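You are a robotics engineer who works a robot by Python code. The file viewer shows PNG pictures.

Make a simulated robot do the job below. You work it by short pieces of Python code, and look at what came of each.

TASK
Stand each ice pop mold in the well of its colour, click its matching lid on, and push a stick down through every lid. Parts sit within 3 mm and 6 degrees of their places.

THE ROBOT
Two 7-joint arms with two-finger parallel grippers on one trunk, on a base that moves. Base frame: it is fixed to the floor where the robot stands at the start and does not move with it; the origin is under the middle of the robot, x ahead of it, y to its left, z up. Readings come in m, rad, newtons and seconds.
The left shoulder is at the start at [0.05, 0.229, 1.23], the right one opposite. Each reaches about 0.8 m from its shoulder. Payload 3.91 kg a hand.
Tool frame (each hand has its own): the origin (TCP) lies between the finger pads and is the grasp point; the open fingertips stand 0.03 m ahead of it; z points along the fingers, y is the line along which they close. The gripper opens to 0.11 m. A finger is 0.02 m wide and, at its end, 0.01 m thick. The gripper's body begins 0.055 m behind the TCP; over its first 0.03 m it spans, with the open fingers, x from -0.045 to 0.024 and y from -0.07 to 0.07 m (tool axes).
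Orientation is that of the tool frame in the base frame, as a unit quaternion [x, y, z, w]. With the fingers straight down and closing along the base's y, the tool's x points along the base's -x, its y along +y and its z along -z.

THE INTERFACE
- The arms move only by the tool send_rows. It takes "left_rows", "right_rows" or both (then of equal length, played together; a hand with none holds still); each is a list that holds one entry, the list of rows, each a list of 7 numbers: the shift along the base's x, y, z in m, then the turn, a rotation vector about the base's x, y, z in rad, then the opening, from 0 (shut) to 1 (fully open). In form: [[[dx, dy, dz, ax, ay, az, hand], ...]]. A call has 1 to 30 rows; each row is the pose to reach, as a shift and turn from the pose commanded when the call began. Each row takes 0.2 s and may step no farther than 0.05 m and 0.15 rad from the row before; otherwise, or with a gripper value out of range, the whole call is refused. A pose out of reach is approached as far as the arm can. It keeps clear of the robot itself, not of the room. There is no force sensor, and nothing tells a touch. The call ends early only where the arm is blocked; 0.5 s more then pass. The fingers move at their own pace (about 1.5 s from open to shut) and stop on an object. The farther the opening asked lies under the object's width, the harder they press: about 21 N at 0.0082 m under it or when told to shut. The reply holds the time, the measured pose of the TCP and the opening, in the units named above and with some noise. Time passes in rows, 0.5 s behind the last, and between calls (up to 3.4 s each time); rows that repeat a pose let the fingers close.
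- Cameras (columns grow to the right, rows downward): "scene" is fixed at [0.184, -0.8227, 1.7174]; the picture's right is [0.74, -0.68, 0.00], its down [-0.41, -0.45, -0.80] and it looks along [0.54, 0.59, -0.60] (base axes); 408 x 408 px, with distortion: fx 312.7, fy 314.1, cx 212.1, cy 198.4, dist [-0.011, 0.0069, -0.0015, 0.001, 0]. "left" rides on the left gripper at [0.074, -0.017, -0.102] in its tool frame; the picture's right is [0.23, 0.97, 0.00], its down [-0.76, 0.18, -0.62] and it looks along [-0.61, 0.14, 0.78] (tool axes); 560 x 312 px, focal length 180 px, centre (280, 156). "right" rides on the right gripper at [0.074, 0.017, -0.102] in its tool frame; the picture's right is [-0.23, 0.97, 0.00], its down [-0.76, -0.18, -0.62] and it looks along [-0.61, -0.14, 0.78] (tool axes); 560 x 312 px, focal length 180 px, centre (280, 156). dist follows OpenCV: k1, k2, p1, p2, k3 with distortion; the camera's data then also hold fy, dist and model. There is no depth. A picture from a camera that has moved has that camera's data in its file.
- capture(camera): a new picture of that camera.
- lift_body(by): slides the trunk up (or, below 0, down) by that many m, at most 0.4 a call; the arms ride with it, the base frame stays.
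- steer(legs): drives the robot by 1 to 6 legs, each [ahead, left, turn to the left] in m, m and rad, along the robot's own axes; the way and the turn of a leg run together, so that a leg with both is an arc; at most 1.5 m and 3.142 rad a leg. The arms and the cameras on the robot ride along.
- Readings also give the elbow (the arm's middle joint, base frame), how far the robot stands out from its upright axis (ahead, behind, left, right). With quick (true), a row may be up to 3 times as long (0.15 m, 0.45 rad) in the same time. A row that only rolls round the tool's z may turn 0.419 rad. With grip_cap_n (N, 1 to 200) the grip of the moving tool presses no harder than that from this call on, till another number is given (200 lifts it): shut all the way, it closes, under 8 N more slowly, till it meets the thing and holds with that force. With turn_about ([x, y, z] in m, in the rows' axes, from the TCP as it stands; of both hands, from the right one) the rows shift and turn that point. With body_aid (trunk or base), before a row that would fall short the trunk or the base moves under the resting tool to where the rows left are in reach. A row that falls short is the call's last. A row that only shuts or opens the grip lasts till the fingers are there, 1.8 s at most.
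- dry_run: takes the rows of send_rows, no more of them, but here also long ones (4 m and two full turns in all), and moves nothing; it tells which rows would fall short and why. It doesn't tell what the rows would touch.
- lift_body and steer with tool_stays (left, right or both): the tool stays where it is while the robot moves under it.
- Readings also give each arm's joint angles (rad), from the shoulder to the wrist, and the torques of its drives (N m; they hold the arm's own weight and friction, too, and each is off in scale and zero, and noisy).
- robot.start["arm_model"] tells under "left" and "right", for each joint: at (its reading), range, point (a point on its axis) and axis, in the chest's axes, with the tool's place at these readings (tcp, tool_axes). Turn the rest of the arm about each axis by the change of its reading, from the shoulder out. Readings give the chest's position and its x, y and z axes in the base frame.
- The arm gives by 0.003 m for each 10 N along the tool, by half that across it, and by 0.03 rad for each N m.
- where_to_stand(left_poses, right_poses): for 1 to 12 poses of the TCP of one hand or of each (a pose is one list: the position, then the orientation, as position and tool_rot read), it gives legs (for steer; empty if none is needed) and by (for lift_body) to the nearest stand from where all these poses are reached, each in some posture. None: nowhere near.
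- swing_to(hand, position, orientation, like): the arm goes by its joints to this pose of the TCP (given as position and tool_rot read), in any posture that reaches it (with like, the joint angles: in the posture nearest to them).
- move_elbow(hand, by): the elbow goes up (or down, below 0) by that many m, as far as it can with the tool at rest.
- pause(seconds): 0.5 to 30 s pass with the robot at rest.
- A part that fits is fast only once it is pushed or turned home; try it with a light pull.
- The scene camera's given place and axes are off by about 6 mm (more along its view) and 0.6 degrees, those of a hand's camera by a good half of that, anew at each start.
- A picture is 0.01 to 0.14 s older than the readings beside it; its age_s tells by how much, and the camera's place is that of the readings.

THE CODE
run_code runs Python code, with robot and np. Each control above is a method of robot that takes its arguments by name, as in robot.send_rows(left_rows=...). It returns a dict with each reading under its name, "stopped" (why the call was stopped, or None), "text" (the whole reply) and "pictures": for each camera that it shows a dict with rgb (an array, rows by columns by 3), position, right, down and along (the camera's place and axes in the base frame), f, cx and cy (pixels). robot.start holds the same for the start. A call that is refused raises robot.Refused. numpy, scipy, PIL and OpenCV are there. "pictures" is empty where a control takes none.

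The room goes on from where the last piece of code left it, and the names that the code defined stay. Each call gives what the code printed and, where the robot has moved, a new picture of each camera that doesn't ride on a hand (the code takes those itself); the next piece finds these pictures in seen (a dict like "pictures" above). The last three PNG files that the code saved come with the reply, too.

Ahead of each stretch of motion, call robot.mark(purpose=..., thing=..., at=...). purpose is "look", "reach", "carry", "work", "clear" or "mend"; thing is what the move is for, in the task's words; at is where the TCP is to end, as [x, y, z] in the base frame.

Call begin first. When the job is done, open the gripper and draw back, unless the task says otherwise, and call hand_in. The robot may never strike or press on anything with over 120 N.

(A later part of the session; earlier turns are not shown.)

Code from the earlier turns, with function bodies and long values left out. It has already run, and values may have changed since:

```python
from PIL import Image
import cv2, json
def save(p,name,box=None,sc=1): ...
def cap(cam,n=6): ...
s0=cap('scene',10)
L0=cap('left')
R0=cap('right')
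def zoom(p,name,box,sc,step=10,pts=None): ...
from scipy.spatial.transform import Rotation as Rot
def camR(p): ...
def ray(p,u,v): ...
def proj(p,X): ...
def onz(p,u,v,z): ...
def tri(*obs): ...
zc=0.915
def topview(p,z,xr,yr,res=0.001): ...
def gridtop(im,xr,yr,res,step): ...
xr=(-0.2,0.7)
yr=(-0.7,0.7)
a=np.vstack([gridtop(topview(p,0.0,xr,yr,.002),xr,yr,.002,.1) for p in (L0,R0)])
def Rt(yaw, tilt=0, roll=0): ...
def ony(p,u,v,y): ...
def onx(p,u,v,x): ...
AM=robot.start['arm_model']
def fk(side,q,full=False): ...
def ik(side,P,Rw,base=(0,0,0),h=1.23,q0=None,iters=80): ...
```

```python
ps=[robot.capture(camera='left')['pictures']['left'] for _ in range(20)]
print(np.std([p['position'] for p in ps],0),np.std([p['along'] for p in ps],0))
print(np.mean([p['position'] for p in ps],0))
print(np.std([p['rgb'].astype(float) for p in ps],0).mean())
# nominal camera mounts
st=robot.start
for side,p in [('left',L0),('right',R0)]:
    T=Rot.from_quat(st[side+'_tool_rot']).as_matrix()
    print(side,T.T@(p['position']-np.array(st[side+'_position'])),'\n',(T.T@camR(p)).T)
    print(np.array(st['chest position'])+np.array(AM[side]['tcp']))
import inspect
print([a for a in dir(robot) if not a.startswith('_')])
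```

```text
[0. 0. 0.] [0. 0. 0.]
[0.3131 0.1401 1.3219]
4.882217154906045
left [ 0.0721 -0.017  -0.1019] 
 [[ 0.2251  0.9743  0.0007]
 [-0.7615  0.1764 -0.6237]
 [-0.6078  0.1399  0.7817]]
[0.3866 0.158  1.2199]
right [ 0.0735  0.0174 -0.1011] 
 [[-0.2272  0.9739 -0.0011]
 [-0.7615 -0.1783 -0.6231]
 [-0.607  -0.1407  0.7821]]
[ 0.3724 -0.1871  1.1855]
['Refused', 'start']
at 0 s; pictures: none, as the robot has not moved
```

```python
CMD={s:[np.array(st['chest position'])*[0,0,1]+np.array(AM[s]['tcp']),Rot.from_quat([0,1,0,0]),1.0] for s in ['left','right']}
LAST=dict(st); LOG=[]
def meas(side,r=None):
    r=r or LAST
    return np.array(r[side+'_position']),Rot.from_quat(r[side+'_tool_rot'])
def plan(side,wps,win=1.6):
    # wps: (P,R,grip,speed m/row[,min rows]); returns absolute rows
    P,Rr,g=CMD[side]; R0_=Rr
    ts=[0];Ps=[np.array(P)];Qs=[Rr];gs=[g]
    for w in wps:
        P2=np.array(w[0],float) if w[0] is not None else Ps[-1]; R2=w[1] if w[1] is not None else Qs[-1]; g2=w[2] if w[2] is not None else gs[-1]
        v=w[3] if len(w)>3 and w[3] else 0.04
        n=max(np.linalg.norm(P2-Ps[-1])/v,(R2*Qs[-1].inv()).magnitude()/0.135,w[4] if len(w)>4 else 0.01)
        ts.append(ts[-1]+n);Ps.append(P2);Qs.append(R2);gs.append(g2)
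    from scipy.spatial.transform import Slerp
    ts=np.array(ts);Ps=np.array(Ps);sl=Slerp(ts,Rot.concatenate(Qs))
    T=ts[-1]+win; N=int(np.ceil(T)); out=[]
    for k in range(1,N+1):
        tt=np.clip(k*T/N-np.linspace(0,win,9),0,ts[-1])
        p=np.array([np.interp(tt,ts,Ps[:,j]).mean() for j in range(3)])
        out.append((p,sl(tt).mean(),float(np.interp(tt[0],ts,gs))))
    out[-1]=(Ps[-1],Qs[-1],gs[-1])
    return out
def torows(side,ab):
    P,Rr,g=CMD[side]
    return [[list(map(float,np.r_[p-P,(q*Rr.inv()).as_rotvec(),np.clip(gg,0,1)])) for p,q,gg in ab]]
def report(r,sides):
    for s in sides:
        p,q=meas(s,r)
        print(s,'t',r['t'],'pos',p,'err mm',np.round((p-CMD[s][0])*1000,1),'rot err deg',np.round(np.degrees((q*CMD[s][1].inv()).as_rotvec()),2),'grip',r[s+'_grip_width'],'q',r[s+'_joint angles'],'elbow',r[s+'_elbow'])
    if r['stopped']: print('STOPPED',r['stopped'])
def send(ab,quiet=False,**kw):
    global LAST
    n=max(len(a) for a in ab.values())
    ab={s:a+[a[-1]]*(n-len(a)) for s,a in ab.items()}
    for i in range(0,n,30):
        part={s:a[i:i+30] for s,a in ab.items()}
        r=robot.send_rows(**{s+'_rows':torows(s,a) for s,a in part.items()},**kw)
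        LAST=r; LOG.append({k:v for k,v in r.items() if k!='pictures'})
        for s,a in part.items(): CMD[s]=list(a[-1])
        if r['stopped']:
            print(r['text']); report(r,ab); raise RuntimeError('stopped')
    if not quiet: report(r,ab)
    return r
def go(side,wps,win=1.6,**kw): return send({side:plan(side,wps,win)},**kw)
def dry(side,wps):
    ab=plan(side,wps)
    if len(ab)>30: ab=[ab[int(i)] for i in np.linspace(0,len(ab)-1,30)]
    print(len(ab),robot.dry_run(**{side+'_rows':torows(side,ab)})['text'])
def mark(purpose,thing,at): robot.mark(purpose=purpose,thing=thing,at=[float(round(a,4)) for a in at])
w=[([0.45,0.22,1.20],Rt(0,32),None,0.03)]
dry('left',w)
mark('look','ice pop molds behind the microwave',w[0][0])
r=go('left',w); print(r['text']); print(r['pictures'].keys())
L1=cap('left'); zoom(L1,'l.png',(0,0,560,312),2.4,20); zoom(L1,'l2.png',(200,90,360,200),7)
```

```text
6 every row is in reach
left t 1.6 pos [0.449  0.2197 1.1996] err mm [-1.  -0.3 -0.4] rot err deg [-0.17 -0.05  0.19] grip 0.11 q [1.909, 1.018, -1.478, 2.145, -1.717, 1.55, -2.016] elbow [0.2189, 0.4829, 1.292]
t: 1.6
left_position: [0.449, 0.2197, 1.1996]
left_tool_rot: [-0.002, 0.961, -0.001, 0.276]
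left_grip_width: 0.11
left_joint angles: [1.909, 1.018, -1.478, 2.145, -1.717, 1.55, -2.016]
left_joint torques: [9.35, -1.35, 5.56, -1.52, -0.42, -0.09, -0.05]
left_elbow: [0.2189, 0.4829, 1.292]
right_position: [0.3713, -0.1878, 1.1854]
right_tool_rot: [0.0, 1.0, 0.0, 0.0]
right_grip_width: 0.11
right_joint angles: [1.59, 0.806, -1.08, 2.03, -1.318, 2.011, -1.859]
right_joint torques: [14.9, -1.1, 6.35, -1.22, 0.01, -0.04, -0.07]
right_elbow: [0.2794, -0.4405, 1.2432]
left joints allow a turn about the tool's z of: [0.873, -5.061]
trunk travel left (down, up): [-0.45, 0.053]
robot x, y, heading: [-0.0016, -0.0031, 0.001]
stands out: [0.474, 0.295, 0.543, 0.509]
chest position: [0.0004, -0.0004, 1.2295]
chest axes: [[1.0, 0.0, 0.0], [0.0, 1.0, 0.0], [0.0, 0.0, 1.0]]
dict_keys([])
at 2 s; pictures: scene, l.png, l2.png
```

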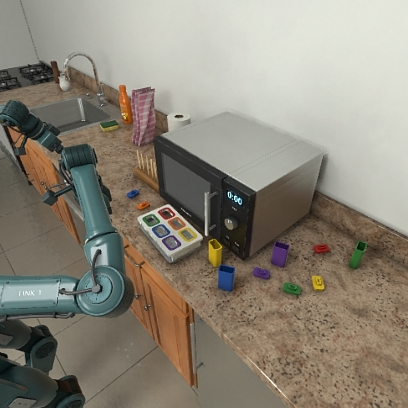

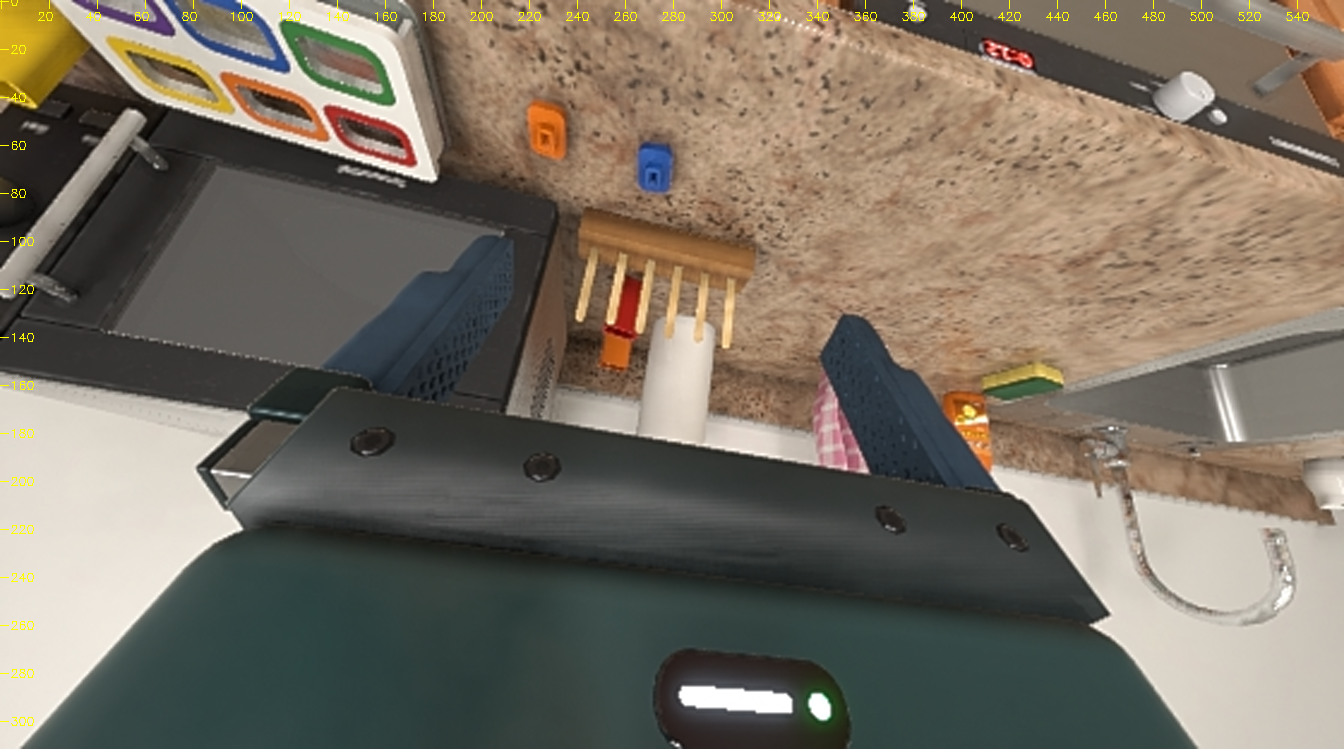

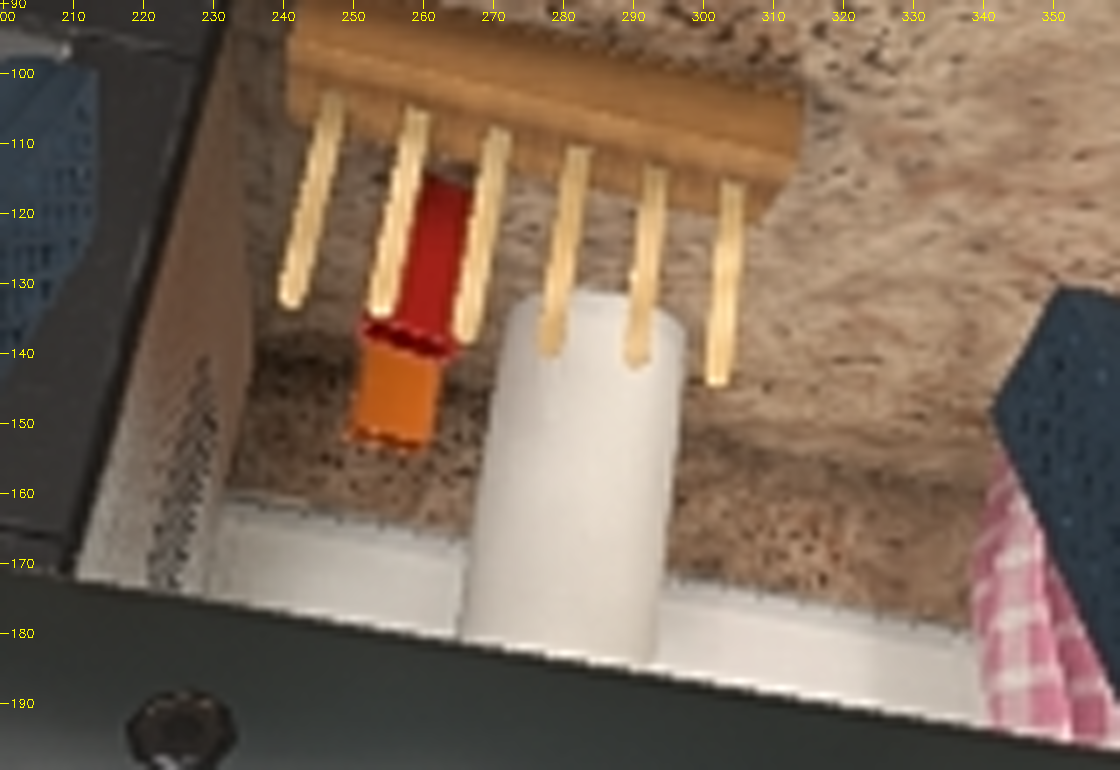

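```python
for n,(u,v,z) in dict(rL=(251,135.5,.996),rR=(265,139.5,.996),rbase=(262,114.5,.915),oL=(249,151.5,.996),oR=(261.5,153.5,.996),
 rollfront=(284,131.5,.915),rollL=(271.5,137,.915),rollR=(297,139,.915),mwFL=(231,84,.915),mwRL=(235.5,140,.915),
 s6=(241,133.5,1.039),s5=(254,135,1.039),s4=(266,138.5,1.039),s3=(278,140.5,1.039),s2=(290.5,142,1.039),s1=(302,144.5,1.039),
 b6=(247,103,.957),b5=(259,105.5,.957),b4=(270.5,108,.957),b3=(282,110.5,.957),b2=(293,113.5,.957),b1=(304,115.5,.957),
 rackFL=(241.5,87,.915),rackFR=(313,102,.915)).items():
    print(n,onz(L1,u,v,z))
print(tri((L1,302,144.5),(R0,533,208.5),(s0,137,150)))
print(tri((L1,254,135),(R0,467,215.5),(s0,153.5,161.5)))
print(tri((L1,304,115.5),(R0,495,181)))
print('blue lid',tri((L1,272.7,69.5),(L0,274.8,166),(R0,456.5,149.5),(s0,132.5,193)))
print('mw left edge',[onx(L1,u,v,0.745) for u,v in [(231,84),(220,130),(210,171)]])
print('roll top', [ (z,onz(s0,178,117,z),onz(s0,167,117,z),onz(s0,190,117,z)) for z in (1.13,1.15,1.17)])
print('roll top', tri((s0,178.5,116),(R0,520,290)))
zoom(L1,'l.png',(0,0,300,130),4.4,10); zoom(L1,'l2.png',(235,105,305,160),16,5)
```

```text
rL [0.8755 0.1827 0.996 ]
rR [0.8849 0.2301 0.996 ]
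rbase [0.8674 0.2052 0.915 ]
oL [1.0293 0.1814 0.996 ]
oR [1.0256 0.2323 0.996 ]
rollfront [0.9539 0.3012 0.915 ]
rollL [1.0242 0.262  0.915 ]
rollR [0.9951 0.3662 0.915 ]
mwFL [0.7506 0.1081 0.915 ]
mwRL [1.1315 0.1067 0.915 ]
s6 [0.783  0.1594 1.039 ]
s5 [0.7763 0.1941 1.039 ]
s4 [0.7832 0.2276 1.039 ]
s3 [0.7808 0.2608 1.039 ]
s2 [0.7746 0.2949 1.039 ]
s1 [0.7759 0.3283 1.039 ]
b6 [0.7595 0.1596 0.957 ]
b5 [0.7587 0.1925 0.957 ]
b4 [0.7583 0.2246 0.957 ]
b3 [0.758  0.2573 0.957 ]
b2 [0.7606 0.2898 0.957 ]
b1 [0.7584 0.3217 0.957 ]
rackFL [0.7528 0.1365 0.915 ]
rackFR [0.7452 0.3409 0.915 ]
(array([0.7835, 0.33  , 1.035 ]), array([0.0007, 0.004 , 0.0034]))
(array([0.781 , 0.1925, 1.0355]), array([0.0019, 0.0059, 0.0044]))
(array([0.7924, 0.3308, 0.9354]), array([0.0014, 0.0014]))
blue lid (array([0.6654, 0.2081, 0.9188]), array([0.0033, 0.0022, 0.003 , 0.0034]))
mw left edge [array([0.745 , 0.1094, 0.9195]), array([0.745 , 0.113 , 1.0584]), array([0.745 , 0.1152, 1.1612])]
roll top [(1.13, array([1.0154, 0.3224, 1.13  ]), array([0.9772, 0.3576, 1.13  ]), array([1.0571, 0.284 , 1.13  ])), (1.15, array([0.9871, 0.2834, 1.15  ]), array([0.9502, 0.3174, 1.15  ]), array([1.0274, 0.2463, 1.15  ])), (1.17, array([0.9588, 0.2444, 1.17  ]), array([0.9232, 0.2772, 1.17  ]), array([0.9977, 0.2087, 1.17  ]))]
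roll top (array([1.0269, 0.3344, 1.1288]), array([0.0008, 0.0008]))
at 2 s; pictures: l.png, l2.png
```

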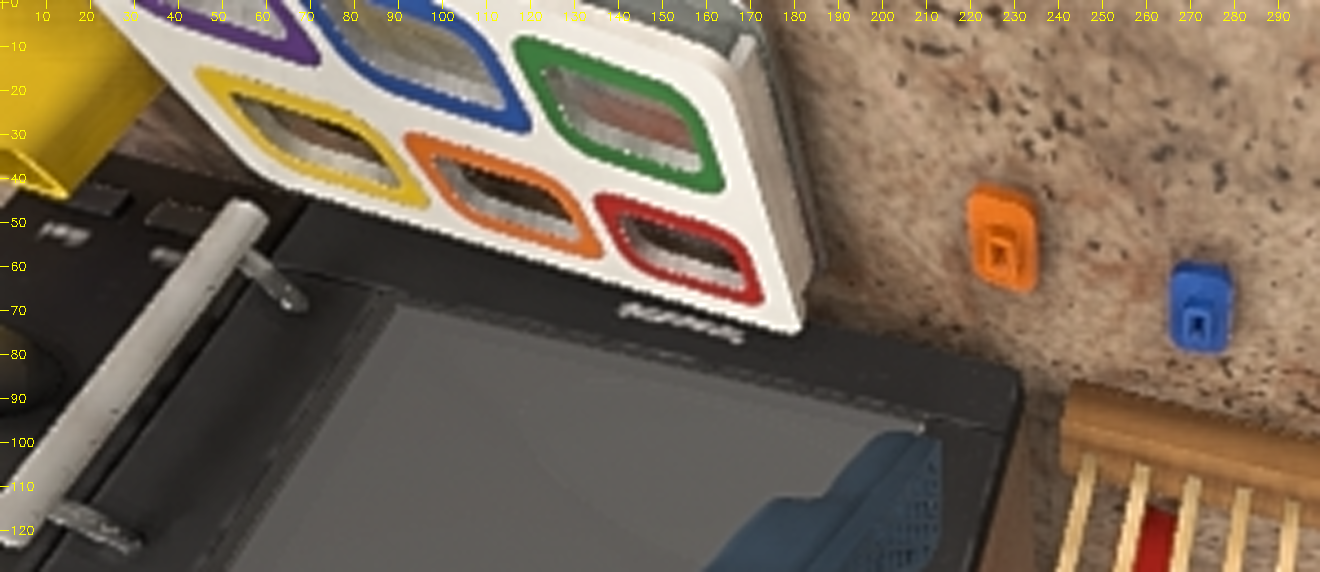

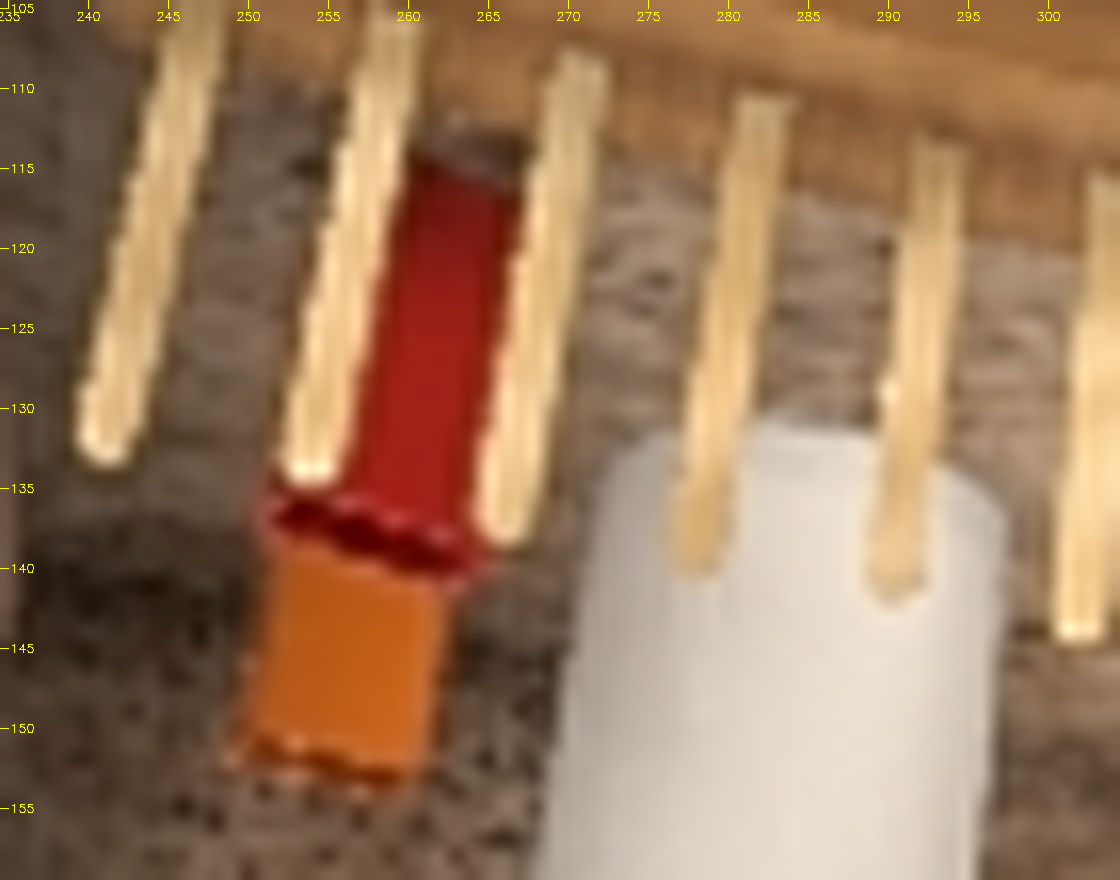

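```python
s1=cap('scene',8)
def toolcam(side):
    sg=1 if side=='left' else -1
    a=np.array([-0.607,sg*0.1412,0.782]); r_=np.array([sg*0.2265,0.974,0]); a/=np.linalg.norm(a); r_-=a*(a@r_); r_/=np.linalg.norm(r_)
    return dict(position=np.array([0.074,-sg*0.017,-0.102]),right=r_,down=np.cross(a,r_),along=a,f=180.4,cx=280.,cy=156.)
TL=toolcam('left')
for n,(u,v) in dict(plateFL=(139,162),plateFR=(424,205),plateBL=(95,212),plateBR=(462,256),brk=(83,195)).items():
    print(n,onx(TL,u,v,0.024),onz(TL,u,v,-0.055))
for n,(u,v) in dict(fL_tip_near=(211,100),fL_tip_far=(213,122),fL_out=(199,98),fR_tip_near=(350,131),fR_tip_far=(342,148),fR_out=(358,132)).items():
    print(n,onz(TL,u,v,0.03),ony(TL,u,v,0.055*np.sign(u-280)))
def toolbox(P,Rr,lo,hi):
    c=np.array([[x,y,z] for x in (lo[0],hi[0]) for y in (lo[1],hi[1]) for z in (lo[2],hi[2])])
    c=Rr.apply(c)+P
    return [c[[0,1,3,2]],c[[4,5,7,6]],c[[0,1,5,4]],c[[2,3,7,6]]]
P,Rr=meas('left',st)
polys=[proj(s0,b) for b in toolbox(P,Rr,(-.045,-.07,-.085),(.024,.07,-.055))]+[proj(s0,L0['position']),proj(s0,R0['position']),proj(s0,P)]
zoom(s0,'s.png',(0,80,100,220),8,10,polys)
P,Rr=meas('left')
polys=[proj(s1,b) for b in toolbox(P,Rr,(-.045,-.07,-.085),(.024,.07,-.055))]+[proj(s1,L1['position']),proj(s1,P)]
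zoom(s1,'s2.png',(0,90,100,180),10,10,polys)
zoom(L0,'l.png',(60,80,480,312),3,20)
```

```text
plateFL [ 0.024  -0.0549 -0.055 ] [ 0.024  -0.0549 -0.055 ]
plateFR [ 0.024   0.0594 -0.0536] [ 0.0254  0.0572 -0.055 ]
plateBL [ 0.024  -0.0543 -0.0746] [-0.0119 -0.0811 -0.055 ]
plateBR [ 0.024   0.0593 -0.0747] [-0.0122  0.1146 -0.055 ]
brk [ 0.024  -0.0604 -0.0702] [ 0.     -0.0812 -0.055 ]
fL_tip_near [ 0.0121 -0.0557  0.03  ] [ 0.0133 -0.055   0.0275]
fL_tip_far [-0.0064 -0.0543  0.03  ] [-0.008  -0.055   0.0326]
fL_out [ 0.0117 -0.0644  0.03  ] [ 0.0241 -0.055   0.0037]
fR_tip_near [0.0111 0.0582 0.03  ] [0.0138 0.055  0.0244]
fR_tip_far [-0.0068  0.0593  0.03  ] [-0.0022  0.055   0.0225]
fR_out [0.0118 0.0652 0.03  ] [0.0195 0.055  0.0136]
at 2 s; pictures: s.png, s2.png, l.png
```

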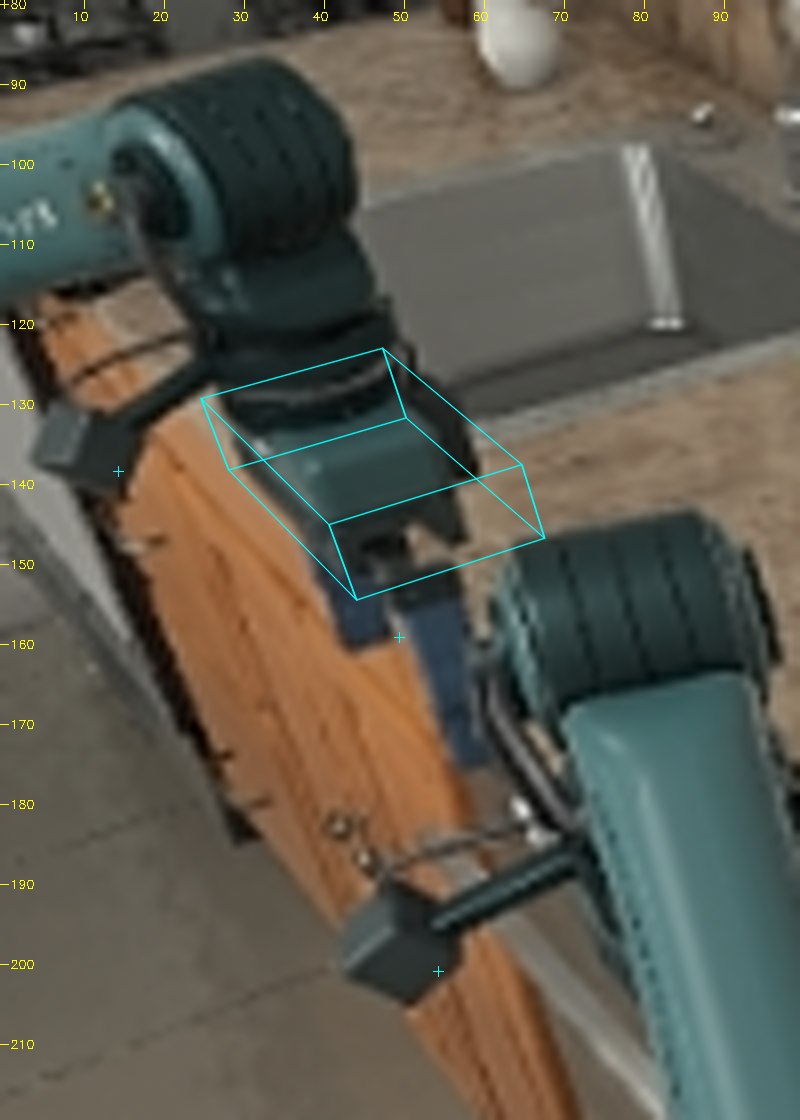

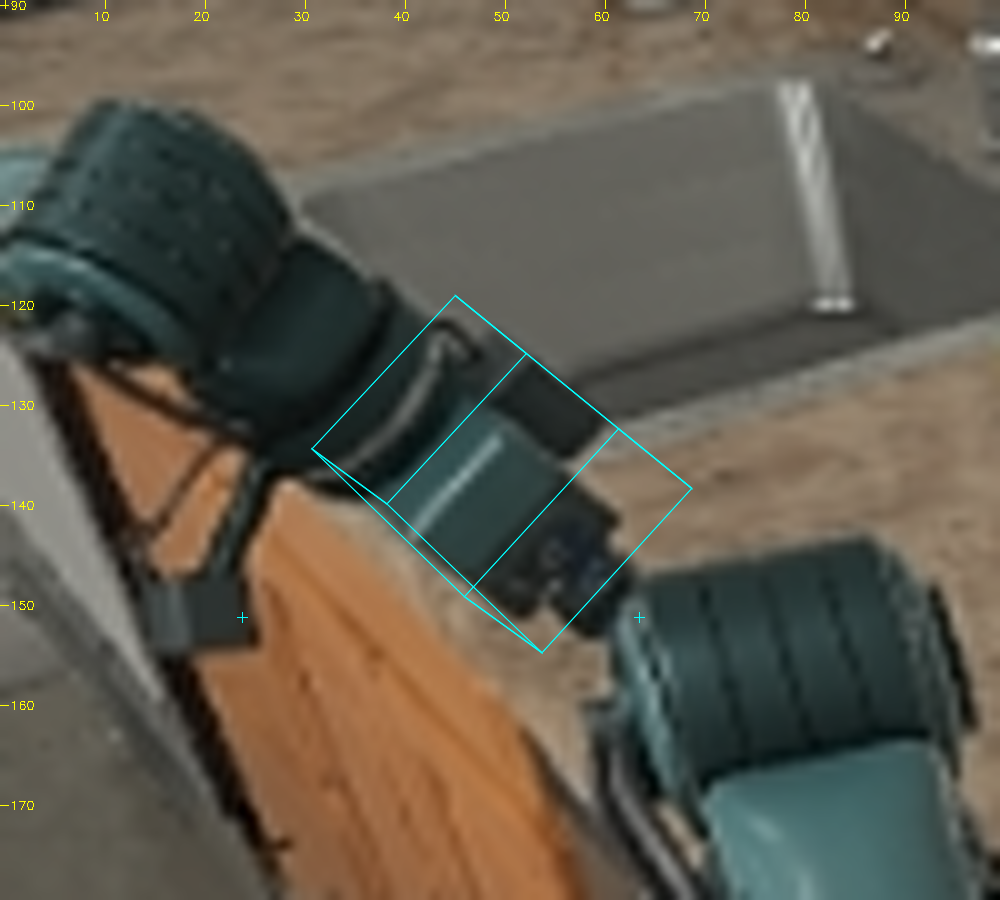

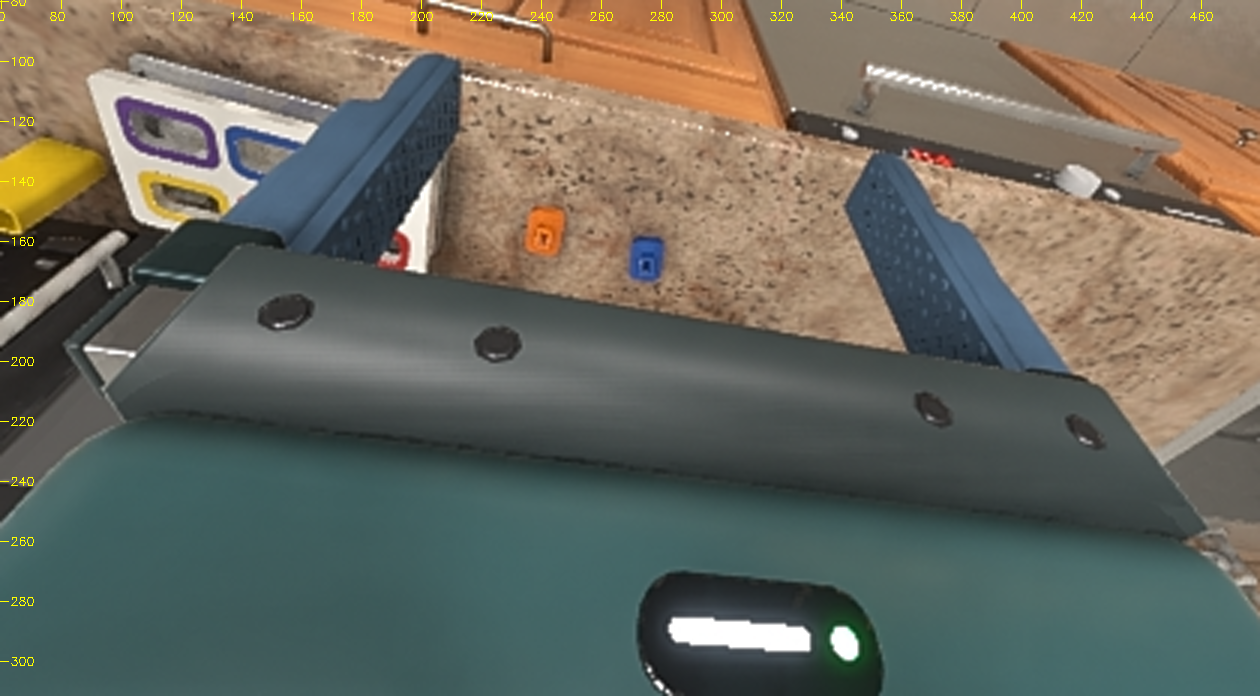

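```python
def tcp_for(pt,Rr,back=0.02): return np.array(pt)-Rr.apply([0,0,back])
def test(side,items,base,h=1.23):
    for n,pt,yaw,t in items:
        Rr=Rt(yaw,t); q,e,el=ik(side,tcp_for(pt,Rr),Rr,base,h)
        print('  ',n,'err %.4f'%e,np.round(q,2),'elbow',np.round(el,2))
LI=[('red',(0.88,0.206,0.985),-10,15),('redup',(0.88,0.206,1.13),-10,15),('org',(1.025,0.207,0.985),5,45),('orgup',(0.98,0.207,1.13),5,45),
 ('rwell',(0.667,-0.04,0.99),-6,15),('owell',(0.661,-0.11,0.99),-6,45),('owellup',(0.661,-0.11,1.05),-6,45),
 ('olid',(0.651,0.105,0.92),-90,10),('blid',(0.665,0.206,0.92),-85,10),('stick6',(0.78,0.16,1.02),-90,15),('stick1',(0.78,0.33,1.02),-90,15),
 ('stY',(0.653,-0.18,1.12),-96,15),('stY',(0.653,-0.18,1.03),-96,15),('stP',(0.588,-0.176,1.03),-96,15),('stG',(0.6,-0.033,1.12),-96,15)]
for b in [(0.24,0,0),(0.23,-0.05,np.radians(-15))]:
    print(b); test('left',LI,b)
RI=[('bm',(0.628,-0.40,.985),31,20),('ym',(0.67,-0.304,.985),-10,25),('pm',(0.823,-0.452,.985),22,20),('gm',(1.009,-0.626,.985),14,35),('gm2',(1.009,-0.626,.985),-76,20),
('gw',(0.603,-0.033,.99),84,35),('yw',(0.653,-0.18,.99),-6,20),('pw',(0.588,-0.176,.99),-6,20),('rw',(0.667,-0.04,1.03),-6,15),('gw',(0.603,-0.033,1.03),-6,15),
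('rl',(0.975,-0.518,.92),62,15),('yl',(0.84,-0.59,.92),-55,15),('gl',(0.764,-0.548,.92),25,15),('pl',(0.74,-0.446,.92),22,15)]
for b in [(0.24,-0.33,np.radians(30))]:
    print(b); test('right',RI,b)
print(onz(s0,243,260,.92),onz(s0,250,256,.92),onz(s0,256,191,1.195))
```

```text
(0.24, 0, 0)
   red err 0.0000 [ 1.48  0.52 -1.54  1.12 -1.75  1.28 -2.7 ] elbow [0.57 0.37 1.2 ]
   redup err 0.0001 [ 1.71  0.49 -1.46  1.06 -1.65  1.54 -2.75] elbow [0.57 0.36 1.27]
   org err 0.0002 [ 1.41  0.23 -1.56  0.58 -2.1   0.74 -2.46] elbow [0.59 0.28 1.18]
   orgup err 0.0001 [ 1.64  0.46 -1.53  1.07 -2.1   1.08 -2.33] elbow [0.58 0.35 1.25]
   rwell err 0.0002 [ 1.6   0.17 -1.71  1.77 -1.84  1.41 -1.62] elbow [0.6  0.26 1.23]
   owell err 0.0001 [ 1.63 -0.11 -1.91  1.83 -2.36  1.51 -1.15] elbow [0.6  0.18 1.24]
   owellup err 0.0000 [ 1.77 -0.09 -1.81  1.87 -2.21  1.52 -1.19] elbow [0.59 0.18 1.29]
   olid err 0.0524 [ 2.02  0.33 -2.53  2.07 -1.74  0.53 -2.96] elbow [0.56 0.32 1.34]
   blid err 0.0796 [ 1.98  0.65 -2.53  2.13 -1.92  0.67 -2.96] elbow [0.53 0.41 1.32]
   stick6 err 0.1484 [ 2.16  0.47 -2.53  1.98 -1.79  0.49 -2.96] elbow [0.53 0.36 1.37]
   stick1 err 0.2126 [ 2.08  0.8  -2.53  2.01 -2.07  0.65 -2.96] elbow [0.49 0.45 1.32]
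   stY err 0.0923 [ 1.76 -0.02 -1.47  1.52 -1.48  1.36 -2.96] elbow [0.6  0.18 1.22]
   stY err 0.0868 [ 1.84 -0.06 -1.84  1.55 -1.46  1.01 -2.96] elbow [0.6  0.2  1.23]
   stP err 0.0357 [ 1.68 -0.09 -1.66  1.68 -1.57  1.2  -2.96] elbow [0.6  0.18 1.26]
   stG err 0.0594 [ 1.58  0.34 -1.25  1.99 -1.44  1.61 -2.96] elbow [0.59 0.27 1.15]
(0.23, -0.05, np.float64(-0.2617993877991494))
   red err 0.0002 [ 1.47  1.06 -1.55  1.39 -1.72  1.25 -2.7 ] elbow [0.57 0.37 1.21]
   redup err 0.0001 [ 1.71  1.03 -1.45  1.34 -1.66  1.58 -2.75] elbow [0.57 0.36 1.26]
   org err 0.0000 [ 1.39  0.83 -1.59  1.04 -2.17  0.76 -2.29] elbow [0.61 0.31 1.19]
   orgup err 0.0000 [ 1.64  1.   -1.52  1.37 -2.1   1.11 -2.32] elbow [0.58 0.35 1.24]
   rwell err 0.0001 [ 1.57  0.67 -1.7   2.1  -1.9   1.47 -1.52] elbow [0.63 0.26 1.23]
   owell err 0.0001 [ 1.58  0.33 -1.91  2.17 -2.46  1.67 -1.05] elbow [0.65 0.16 1.22]
   owellup err 0.0000 [ 1.72  0.35 -1.82  2.21 -2.28  1.69 -1.09] elbow [0.65 0.17 1.27]
   olid err 0.0616 [ 1.98  0.93 -2.53  2.27 -1.97  0.82 -2.96] elbow [0.58 0.34 1.29]
   blid err 0.1088 [ 1.93  1.18 -2.53  2.27 -2.12  0.94 -2.96] elbow [0.53 0.4  1.26]
   stick6 err 0.1641 [ 2.19  0.96 -2.53  2.14 -1.89  0.83 -2.96] elbow [0.56 0.36 1.32]
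   stick1 err 0.2580 [ 2.07  1.08 -2.53  1.98 -2.03  0.86 -2.96] elbow [0.48 0.43 1.25]
   stY err 0.0493 [ 1.65  0.36 -1.37  1.81 -1.51  1.52 -2.96] elbow [0.65 0.16 1.22]
   stY err 0.0437 [ 1.73  0.36 -1.76  1.86 -1.57  1.15 -2.96] elbow [0.64 0.17 1.27]
   stP err 0.0052 [ 1.65  0.37 -1.64  1.95 -1.57  1.25 -2.96] elbow [0.65 0.17 1.25]
   stG err 0.0283 [ 1.21  0.59 -0.78  2.24 -1.51  1.97 -2.96] elbow [0.62 0.25 1.15]
(0.24, -0.33, np.float64(0.5235987755982988))
   bm err 0.0445 [ 0.99  1.33 -1.19  2.47 -2.04  1.42 -2.02] elbow [ 0.62 -0.72  1.19]
   ym err 0.0000 [ 1.28  0.78 -1.48  2.29 -2.17  1.87 -1.01] elbow [ 0.69 -0.57  1.16]
   pm err 0.0000 [ 1.09  1.42 -1.21  2.   -1.92  1.24 -2.38] elbow [ 0.6  -0.74  1.21]
   gm err 0.0058 [ 1.49  1.42 -1.72  1.25 -1.62  0.74 -2.96] elbow [ 0.61 -0.73  1.22]
   gm2 err 0.0001 [ 1.37  0.87 -1.26  0.55 -2.12  1.53 -1.62] elbow [ 0.69 -0.59  1.19]
   gw err 0.0001 [ 1.2   0.34 -1.38  1.82 -2.19  1.17 -2.62] elbow [ 0.68 -0.44  1.13]
   yw err 0.0000 [ 1.37  0.4  -1.5   1.93 -2.05  1.81 -1.05] elbow [ 0.7  -0.45  1.17]
   pw err 0.0001 [ 1.39  0.29 -1.55  2.02 -2.    1.87 -0.83] elbow [ 0.69 -0.41  1.17]
   rw err 0.0001 [ 1.5  -0.   -1.46  1.26 -1.93  1.73 -1.29] elbow [ 0.66 -0.33  1.21]
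   gw err 0.0000 [ 1.51 -0.07 -1.49  1.36 -1.88  1.76 -1.11] elbow [ 0.64 -0.31  1.21]
   rl err 0.1225 [ 1.92  1.11 -2.53  1.54 -1.75  0.63 -2.96] elbow [ 0.66 -0.67  1.27]
   yl err 0.0000 [ 1.07  1.45 -1.36  1.73 -1.94  1.36 -1.31] elbow [ 0.6  -0.74  1.21]
   gl err 0.0000 [ 0.95  1.71 -1.39  2.09 -1.88  0.93 -2.56] elbow [ 0.54 -0.78  1.25]
   pl err 0.0000 [ 0.95  1.44 -1.32  2.2  -2.07  1.18 -2.15] elbow [ 0.6  -0.74  1.2 ]
[ 0.7403 -0.3692  0.92  ] [ 0.7709 -0.3731  0.92  ] [ 0.7648 -0.3744  1.195 ]
at 2 s; pictures: none, as the robot has not moved
```

```python
VIEWS=[('left',L0,meas('left',st)),('right',R0,meas('right',st)),('left',L1,meas('left'))]
BASE=np.array([0.,0.,0.])
def steer_to(x,y,hd):
    global LAST,BASE
    b0=BASE.copy(); th=np.radians(hd)-b0[2]
    d=Rot.from_euler('z',-b0[2]).apply([x-b0[0],y-b0[1],0])[:2]
    if abs(th)>1e-4:
        s,c=np.sin(th)/th,(1-np.cos(th))/th; d=np.linalg.solve([[s,-c],[c,s]],d)
    r=robot.steer(legs=[[float(d[0]),float(d[1]),float(th)]]); LAST=r; LOG.append({k:v for k,v in r.items() if k!='pictures'})
    print(r['text'])
    cp=np.array(r['chest position']); ca=np.array(r['chest axes']); 
    BASE=np.array([cp[0],cp[1],np.arctan2(ca[0][1],ca[0][0])])
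    Z=Rot.from_euler('z',BASE[2]-b0[2])
    for s in CMD:
        P=Z.apply(CMD[s][0]-[b0[0],b0[1],0])+[BASE[0],BASE[1],0]; Rr=Z*CMD[s][1]
        CMD[s]=[P,Rr,CMD[s][2]]
    report(r,CMD); return r
mark('reach','red mold',[0.72,0.21,1.17])
go('left',[([0.43,0.34,1.17],Rt(0,32),0.68,0.04)])
r=steer_to(0.235,-0.05,-10)
def snap(side,n=6):
    p=cap(side,n); p['tool']=meas(side); p['side']=side; p['grip']=LAST[side+'_grip_width']; p['cmd']=list(CMD[side]); VIEWS.append((side,p,p['tool'])); return p
L2=snap('left'); R2=snap('right')
zoom(L2,'l.png',(0,0,560,312),2.4,20); zoom(R2,'r.png',(0,0,560,312),2.4,20)
```

```text
left t 3.1 pos [0.4313 0.3399 1.169 ] err mm [ 1.3 -0.1 -1. ] rot err deg [-0.36  0.06  0.02] grip 0.0747 q [1.815, 1.421, -1.464, 2.18, -1.723, 1.428, -2.372] elbow [0.1118, 0.5303, 1.2475]
t: 5.2
left_position: [0.7178, 0.2135, 1.1692]
left_tool_rot: [0.079, 0.958, -0.025, 0.274]
left_grip_width: 0.0747
left_joint angles: [1.815, 1.419, -1.464, 2.182, -1.724, 1.429, -2.37]
left_joint torques: [6.93, -1.76, 5.45, -1.09, -0.32, -0.14, -0.04]
left_elbow: [0.4374, 0.4598, 1.2479]
right_position: [0.5726, -0.2967, 1.1863]
right_tool_rot: [0.084, 0.996, 0.0, 0.0]
right_grip_width: 0.11
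right_joint angles: [1.59, 0.806, -1.08, 2.03, -1.318, 2.011, -1.857]
right_joint torques: [15.51, -0.91, 6.44, -0.9, 0.05, -0.01, -0.05]
right_elbow: [0.4369, -0.5309, 1.2449]
trunk travel left (down, up): [-0.449, 0.054]
robot x, y, heading: [0.2333, -0.0505, -0.168]
stands out: [0.455, 0.295, 0.595, 0.51]
chest position: [0.2356, -0.0496, 1.2293]
chest axes: [[0.986, -0.1665, -0.0003], [0.1665, 0.986, 0.0001], [0.0003, -0.0002, 1.0]]
left t 5.2 pos [0.7178 0.2135 1.1692] err mm [ 1.6 -0.6 -0.8] rot err deg [-0.25  0.1   0.08] grip 0.0747 q [1.815, 1.419, -1.464, 2.182, -1.724, 1.429, -2.37] elbow [0.4374, 0.4598, 1.2479]
right t 5.2 pos [ 0.5726 -0.2967  1.1863] err mm [1.7 0.1 0.8] rot err deg [ 0.    0.   -0.06] grip 0.11 q [1.59, 0.806, -1.08, 2.03, -1.318, 2.011, -1.857] elbow [0.4369, -0.5309, 1.2449]
at 5 s; pictures: scene, l.png, r.png
```

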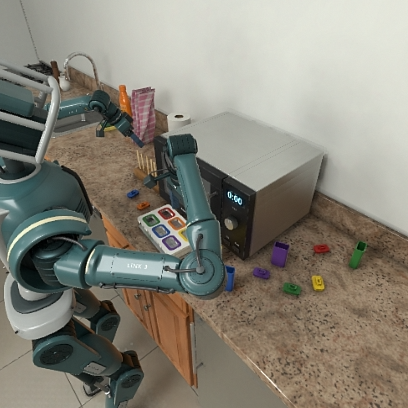

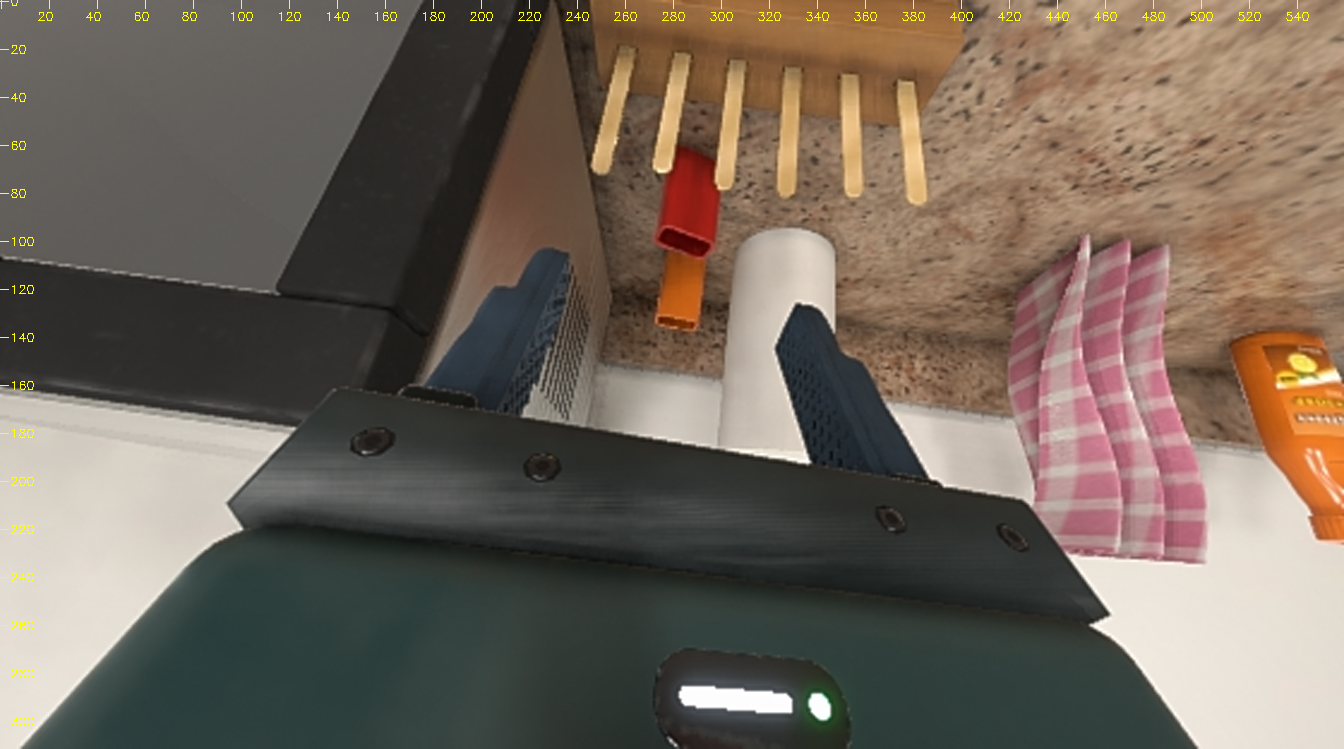

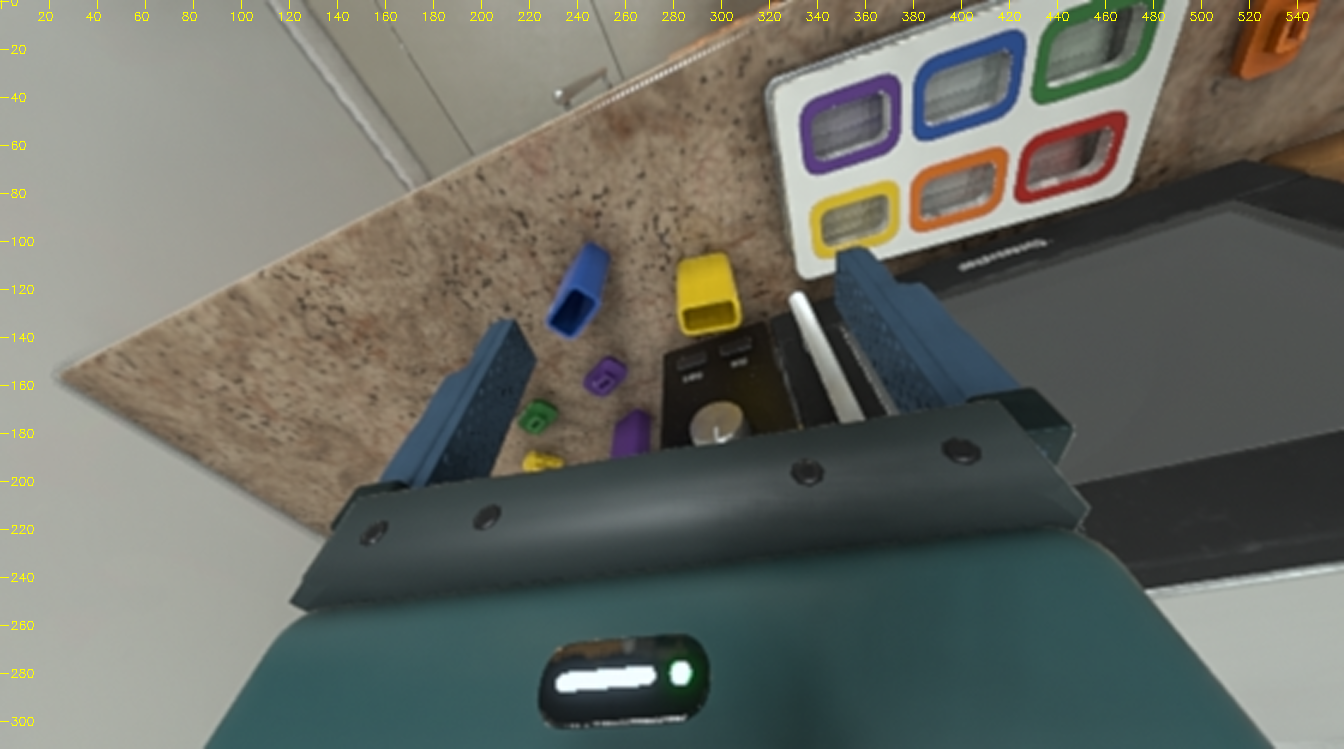

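```python
from scipy.ndimage import map_coordinates, gaussian_filter
for p,side,r_ in [(L0,'left',st),(R0,'right',st)]:
    p['side']=side; p['tool']=meas(side,r_); p['grip']=0.11
L1['side']='left'; L1['tool']=VIEWS[2][2]; L1['grip']=0.11
s0['side']='scene'
# rotation from the camera's own (4-digit) data
for p in [L0,R0,L1,L2,R2]:
    tc=toolcam(p['side']); T=camR(p)@camR(tc).T; P=p['position']-T@tc['position']
    print(p['side'],np.round((P-p['tool'][0])*1000,2),np.round(np.degrees((Rot.from_matrix(T)*p['tool'][1].inv()).as_rotvec()),3))
zoom(L2,'l.png',(120,90,300,215),7,10); zoom(L2,'l2.png',(300,110,480,265),7,10); zoom(R2,'r.png',(110,90,470,265),3.6,20)
```

```text
left [ 1.96 -0.12 -0.06] [-0.033 -0.04  -0.082]
right [ 0.5   0.46 -0.91] [ 0.064 -0.005 -0.039]
left [0.09 1.32 1.61] [-0.079  0.162 -0.128]
left [0.69 0.49 0.38] [-0.079 -0.077 -0.058]
right [ 0.39  0.15 -2.1 ] [ 0.118 -0.045 -0.002]
at 5 s; pictures: l.png, l2.png, r.png
```

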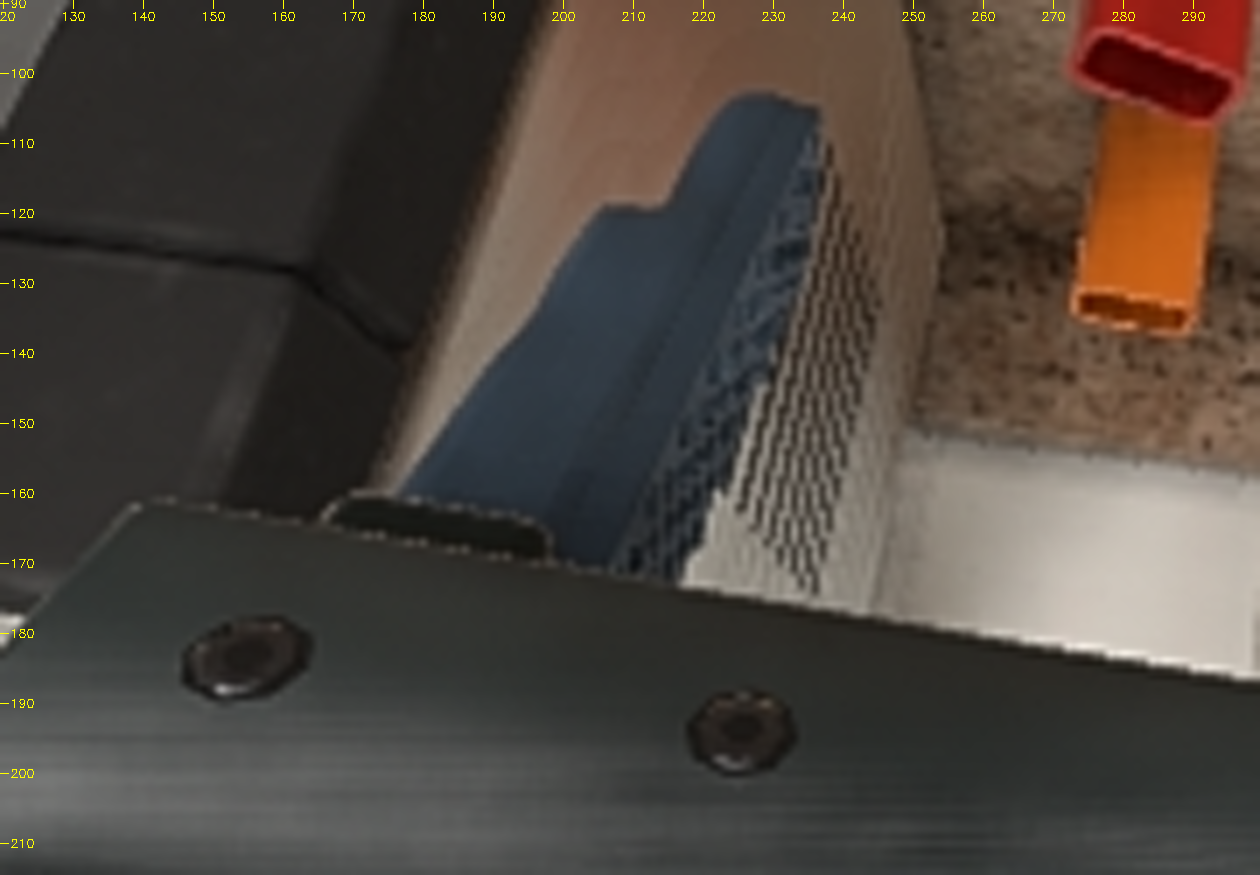

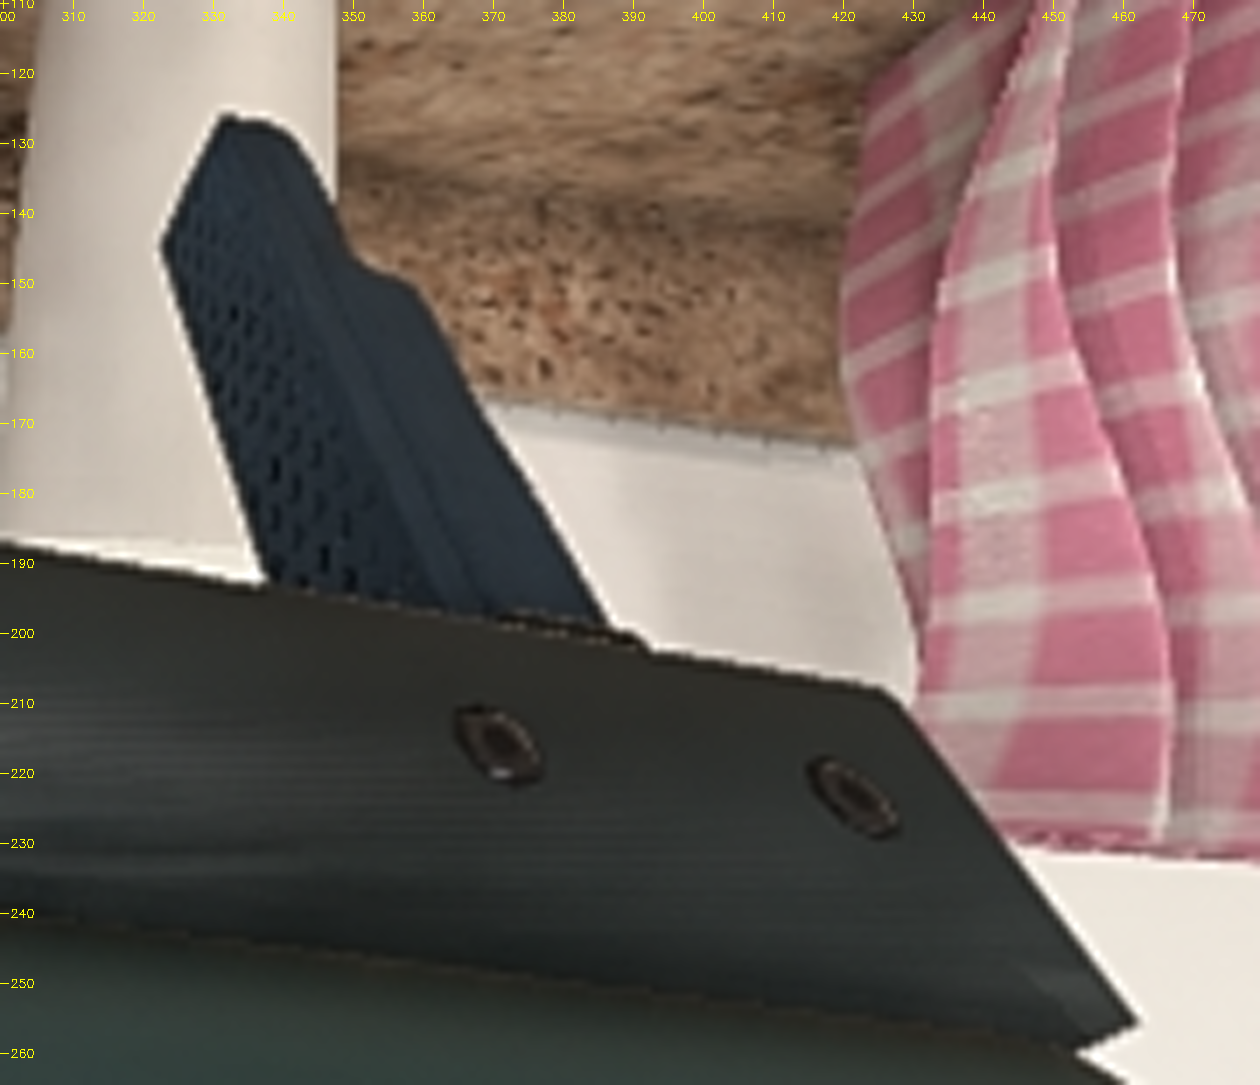

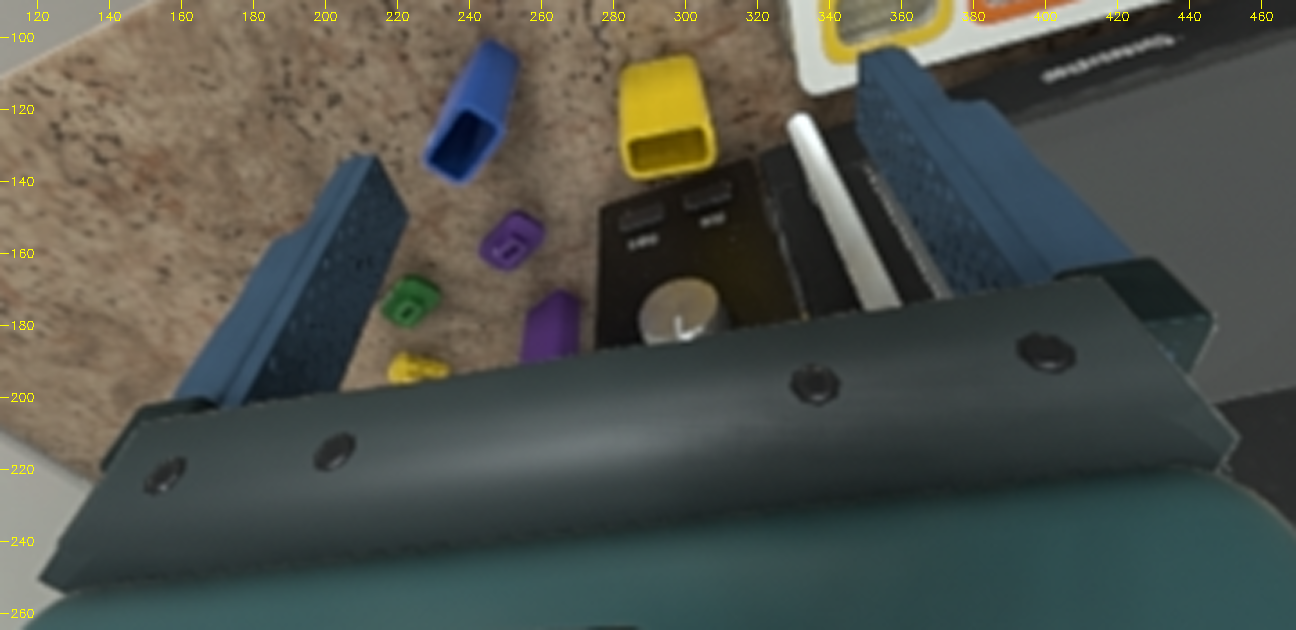

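```python
def tile(items,name,sc,step=5,cols=3):
    ims=[]
    for it in items:
        p,box=it[0],it[1]
        zoom(p,'/tmp/_z.png',box,sc,step,it[2] if len(it)>2 else None); ims.append(np.array(Image.open('/tmp/_z.png')))
    H=max(i.shape[0] for i in ims);W=max(i.shape[1] for i in ims)
    rows=(len(ims)+cols-1)//cols; out=np.zeros((rows*(H+4),cols*(W+4),3),np.uint8)
    for k,i in enumerate(ims): out[k//cols*(H+4):k//cols*(H+4)+i.shape[0],k%cols*(W+4):k%cols*(W+4)+i.shape[1]]=i
    Image.fromarray(out).save(name)
tile([(L1,(190,90,230,130)),(L1,(330,120,370,160)),(L0,(190,90,230,130)),(R2,(195,122,235,162)),(R2,(335,95,375,135)),(R0,(335,95,375,135))],'t.png',11)
tile([(R2,(140,205,170,235)),(R2,(188,200,218,230)),(R2,(321,181,351,211)),(R2,(385,173,415,203)),(R2,(110,235,140,265)),(R2,(438,197,468,227)),(L2,(82,195,112,225))],'t2.png',11,5,4)
```

```text
at 5 s; pictures: t.png, _z.png, t2.png
```

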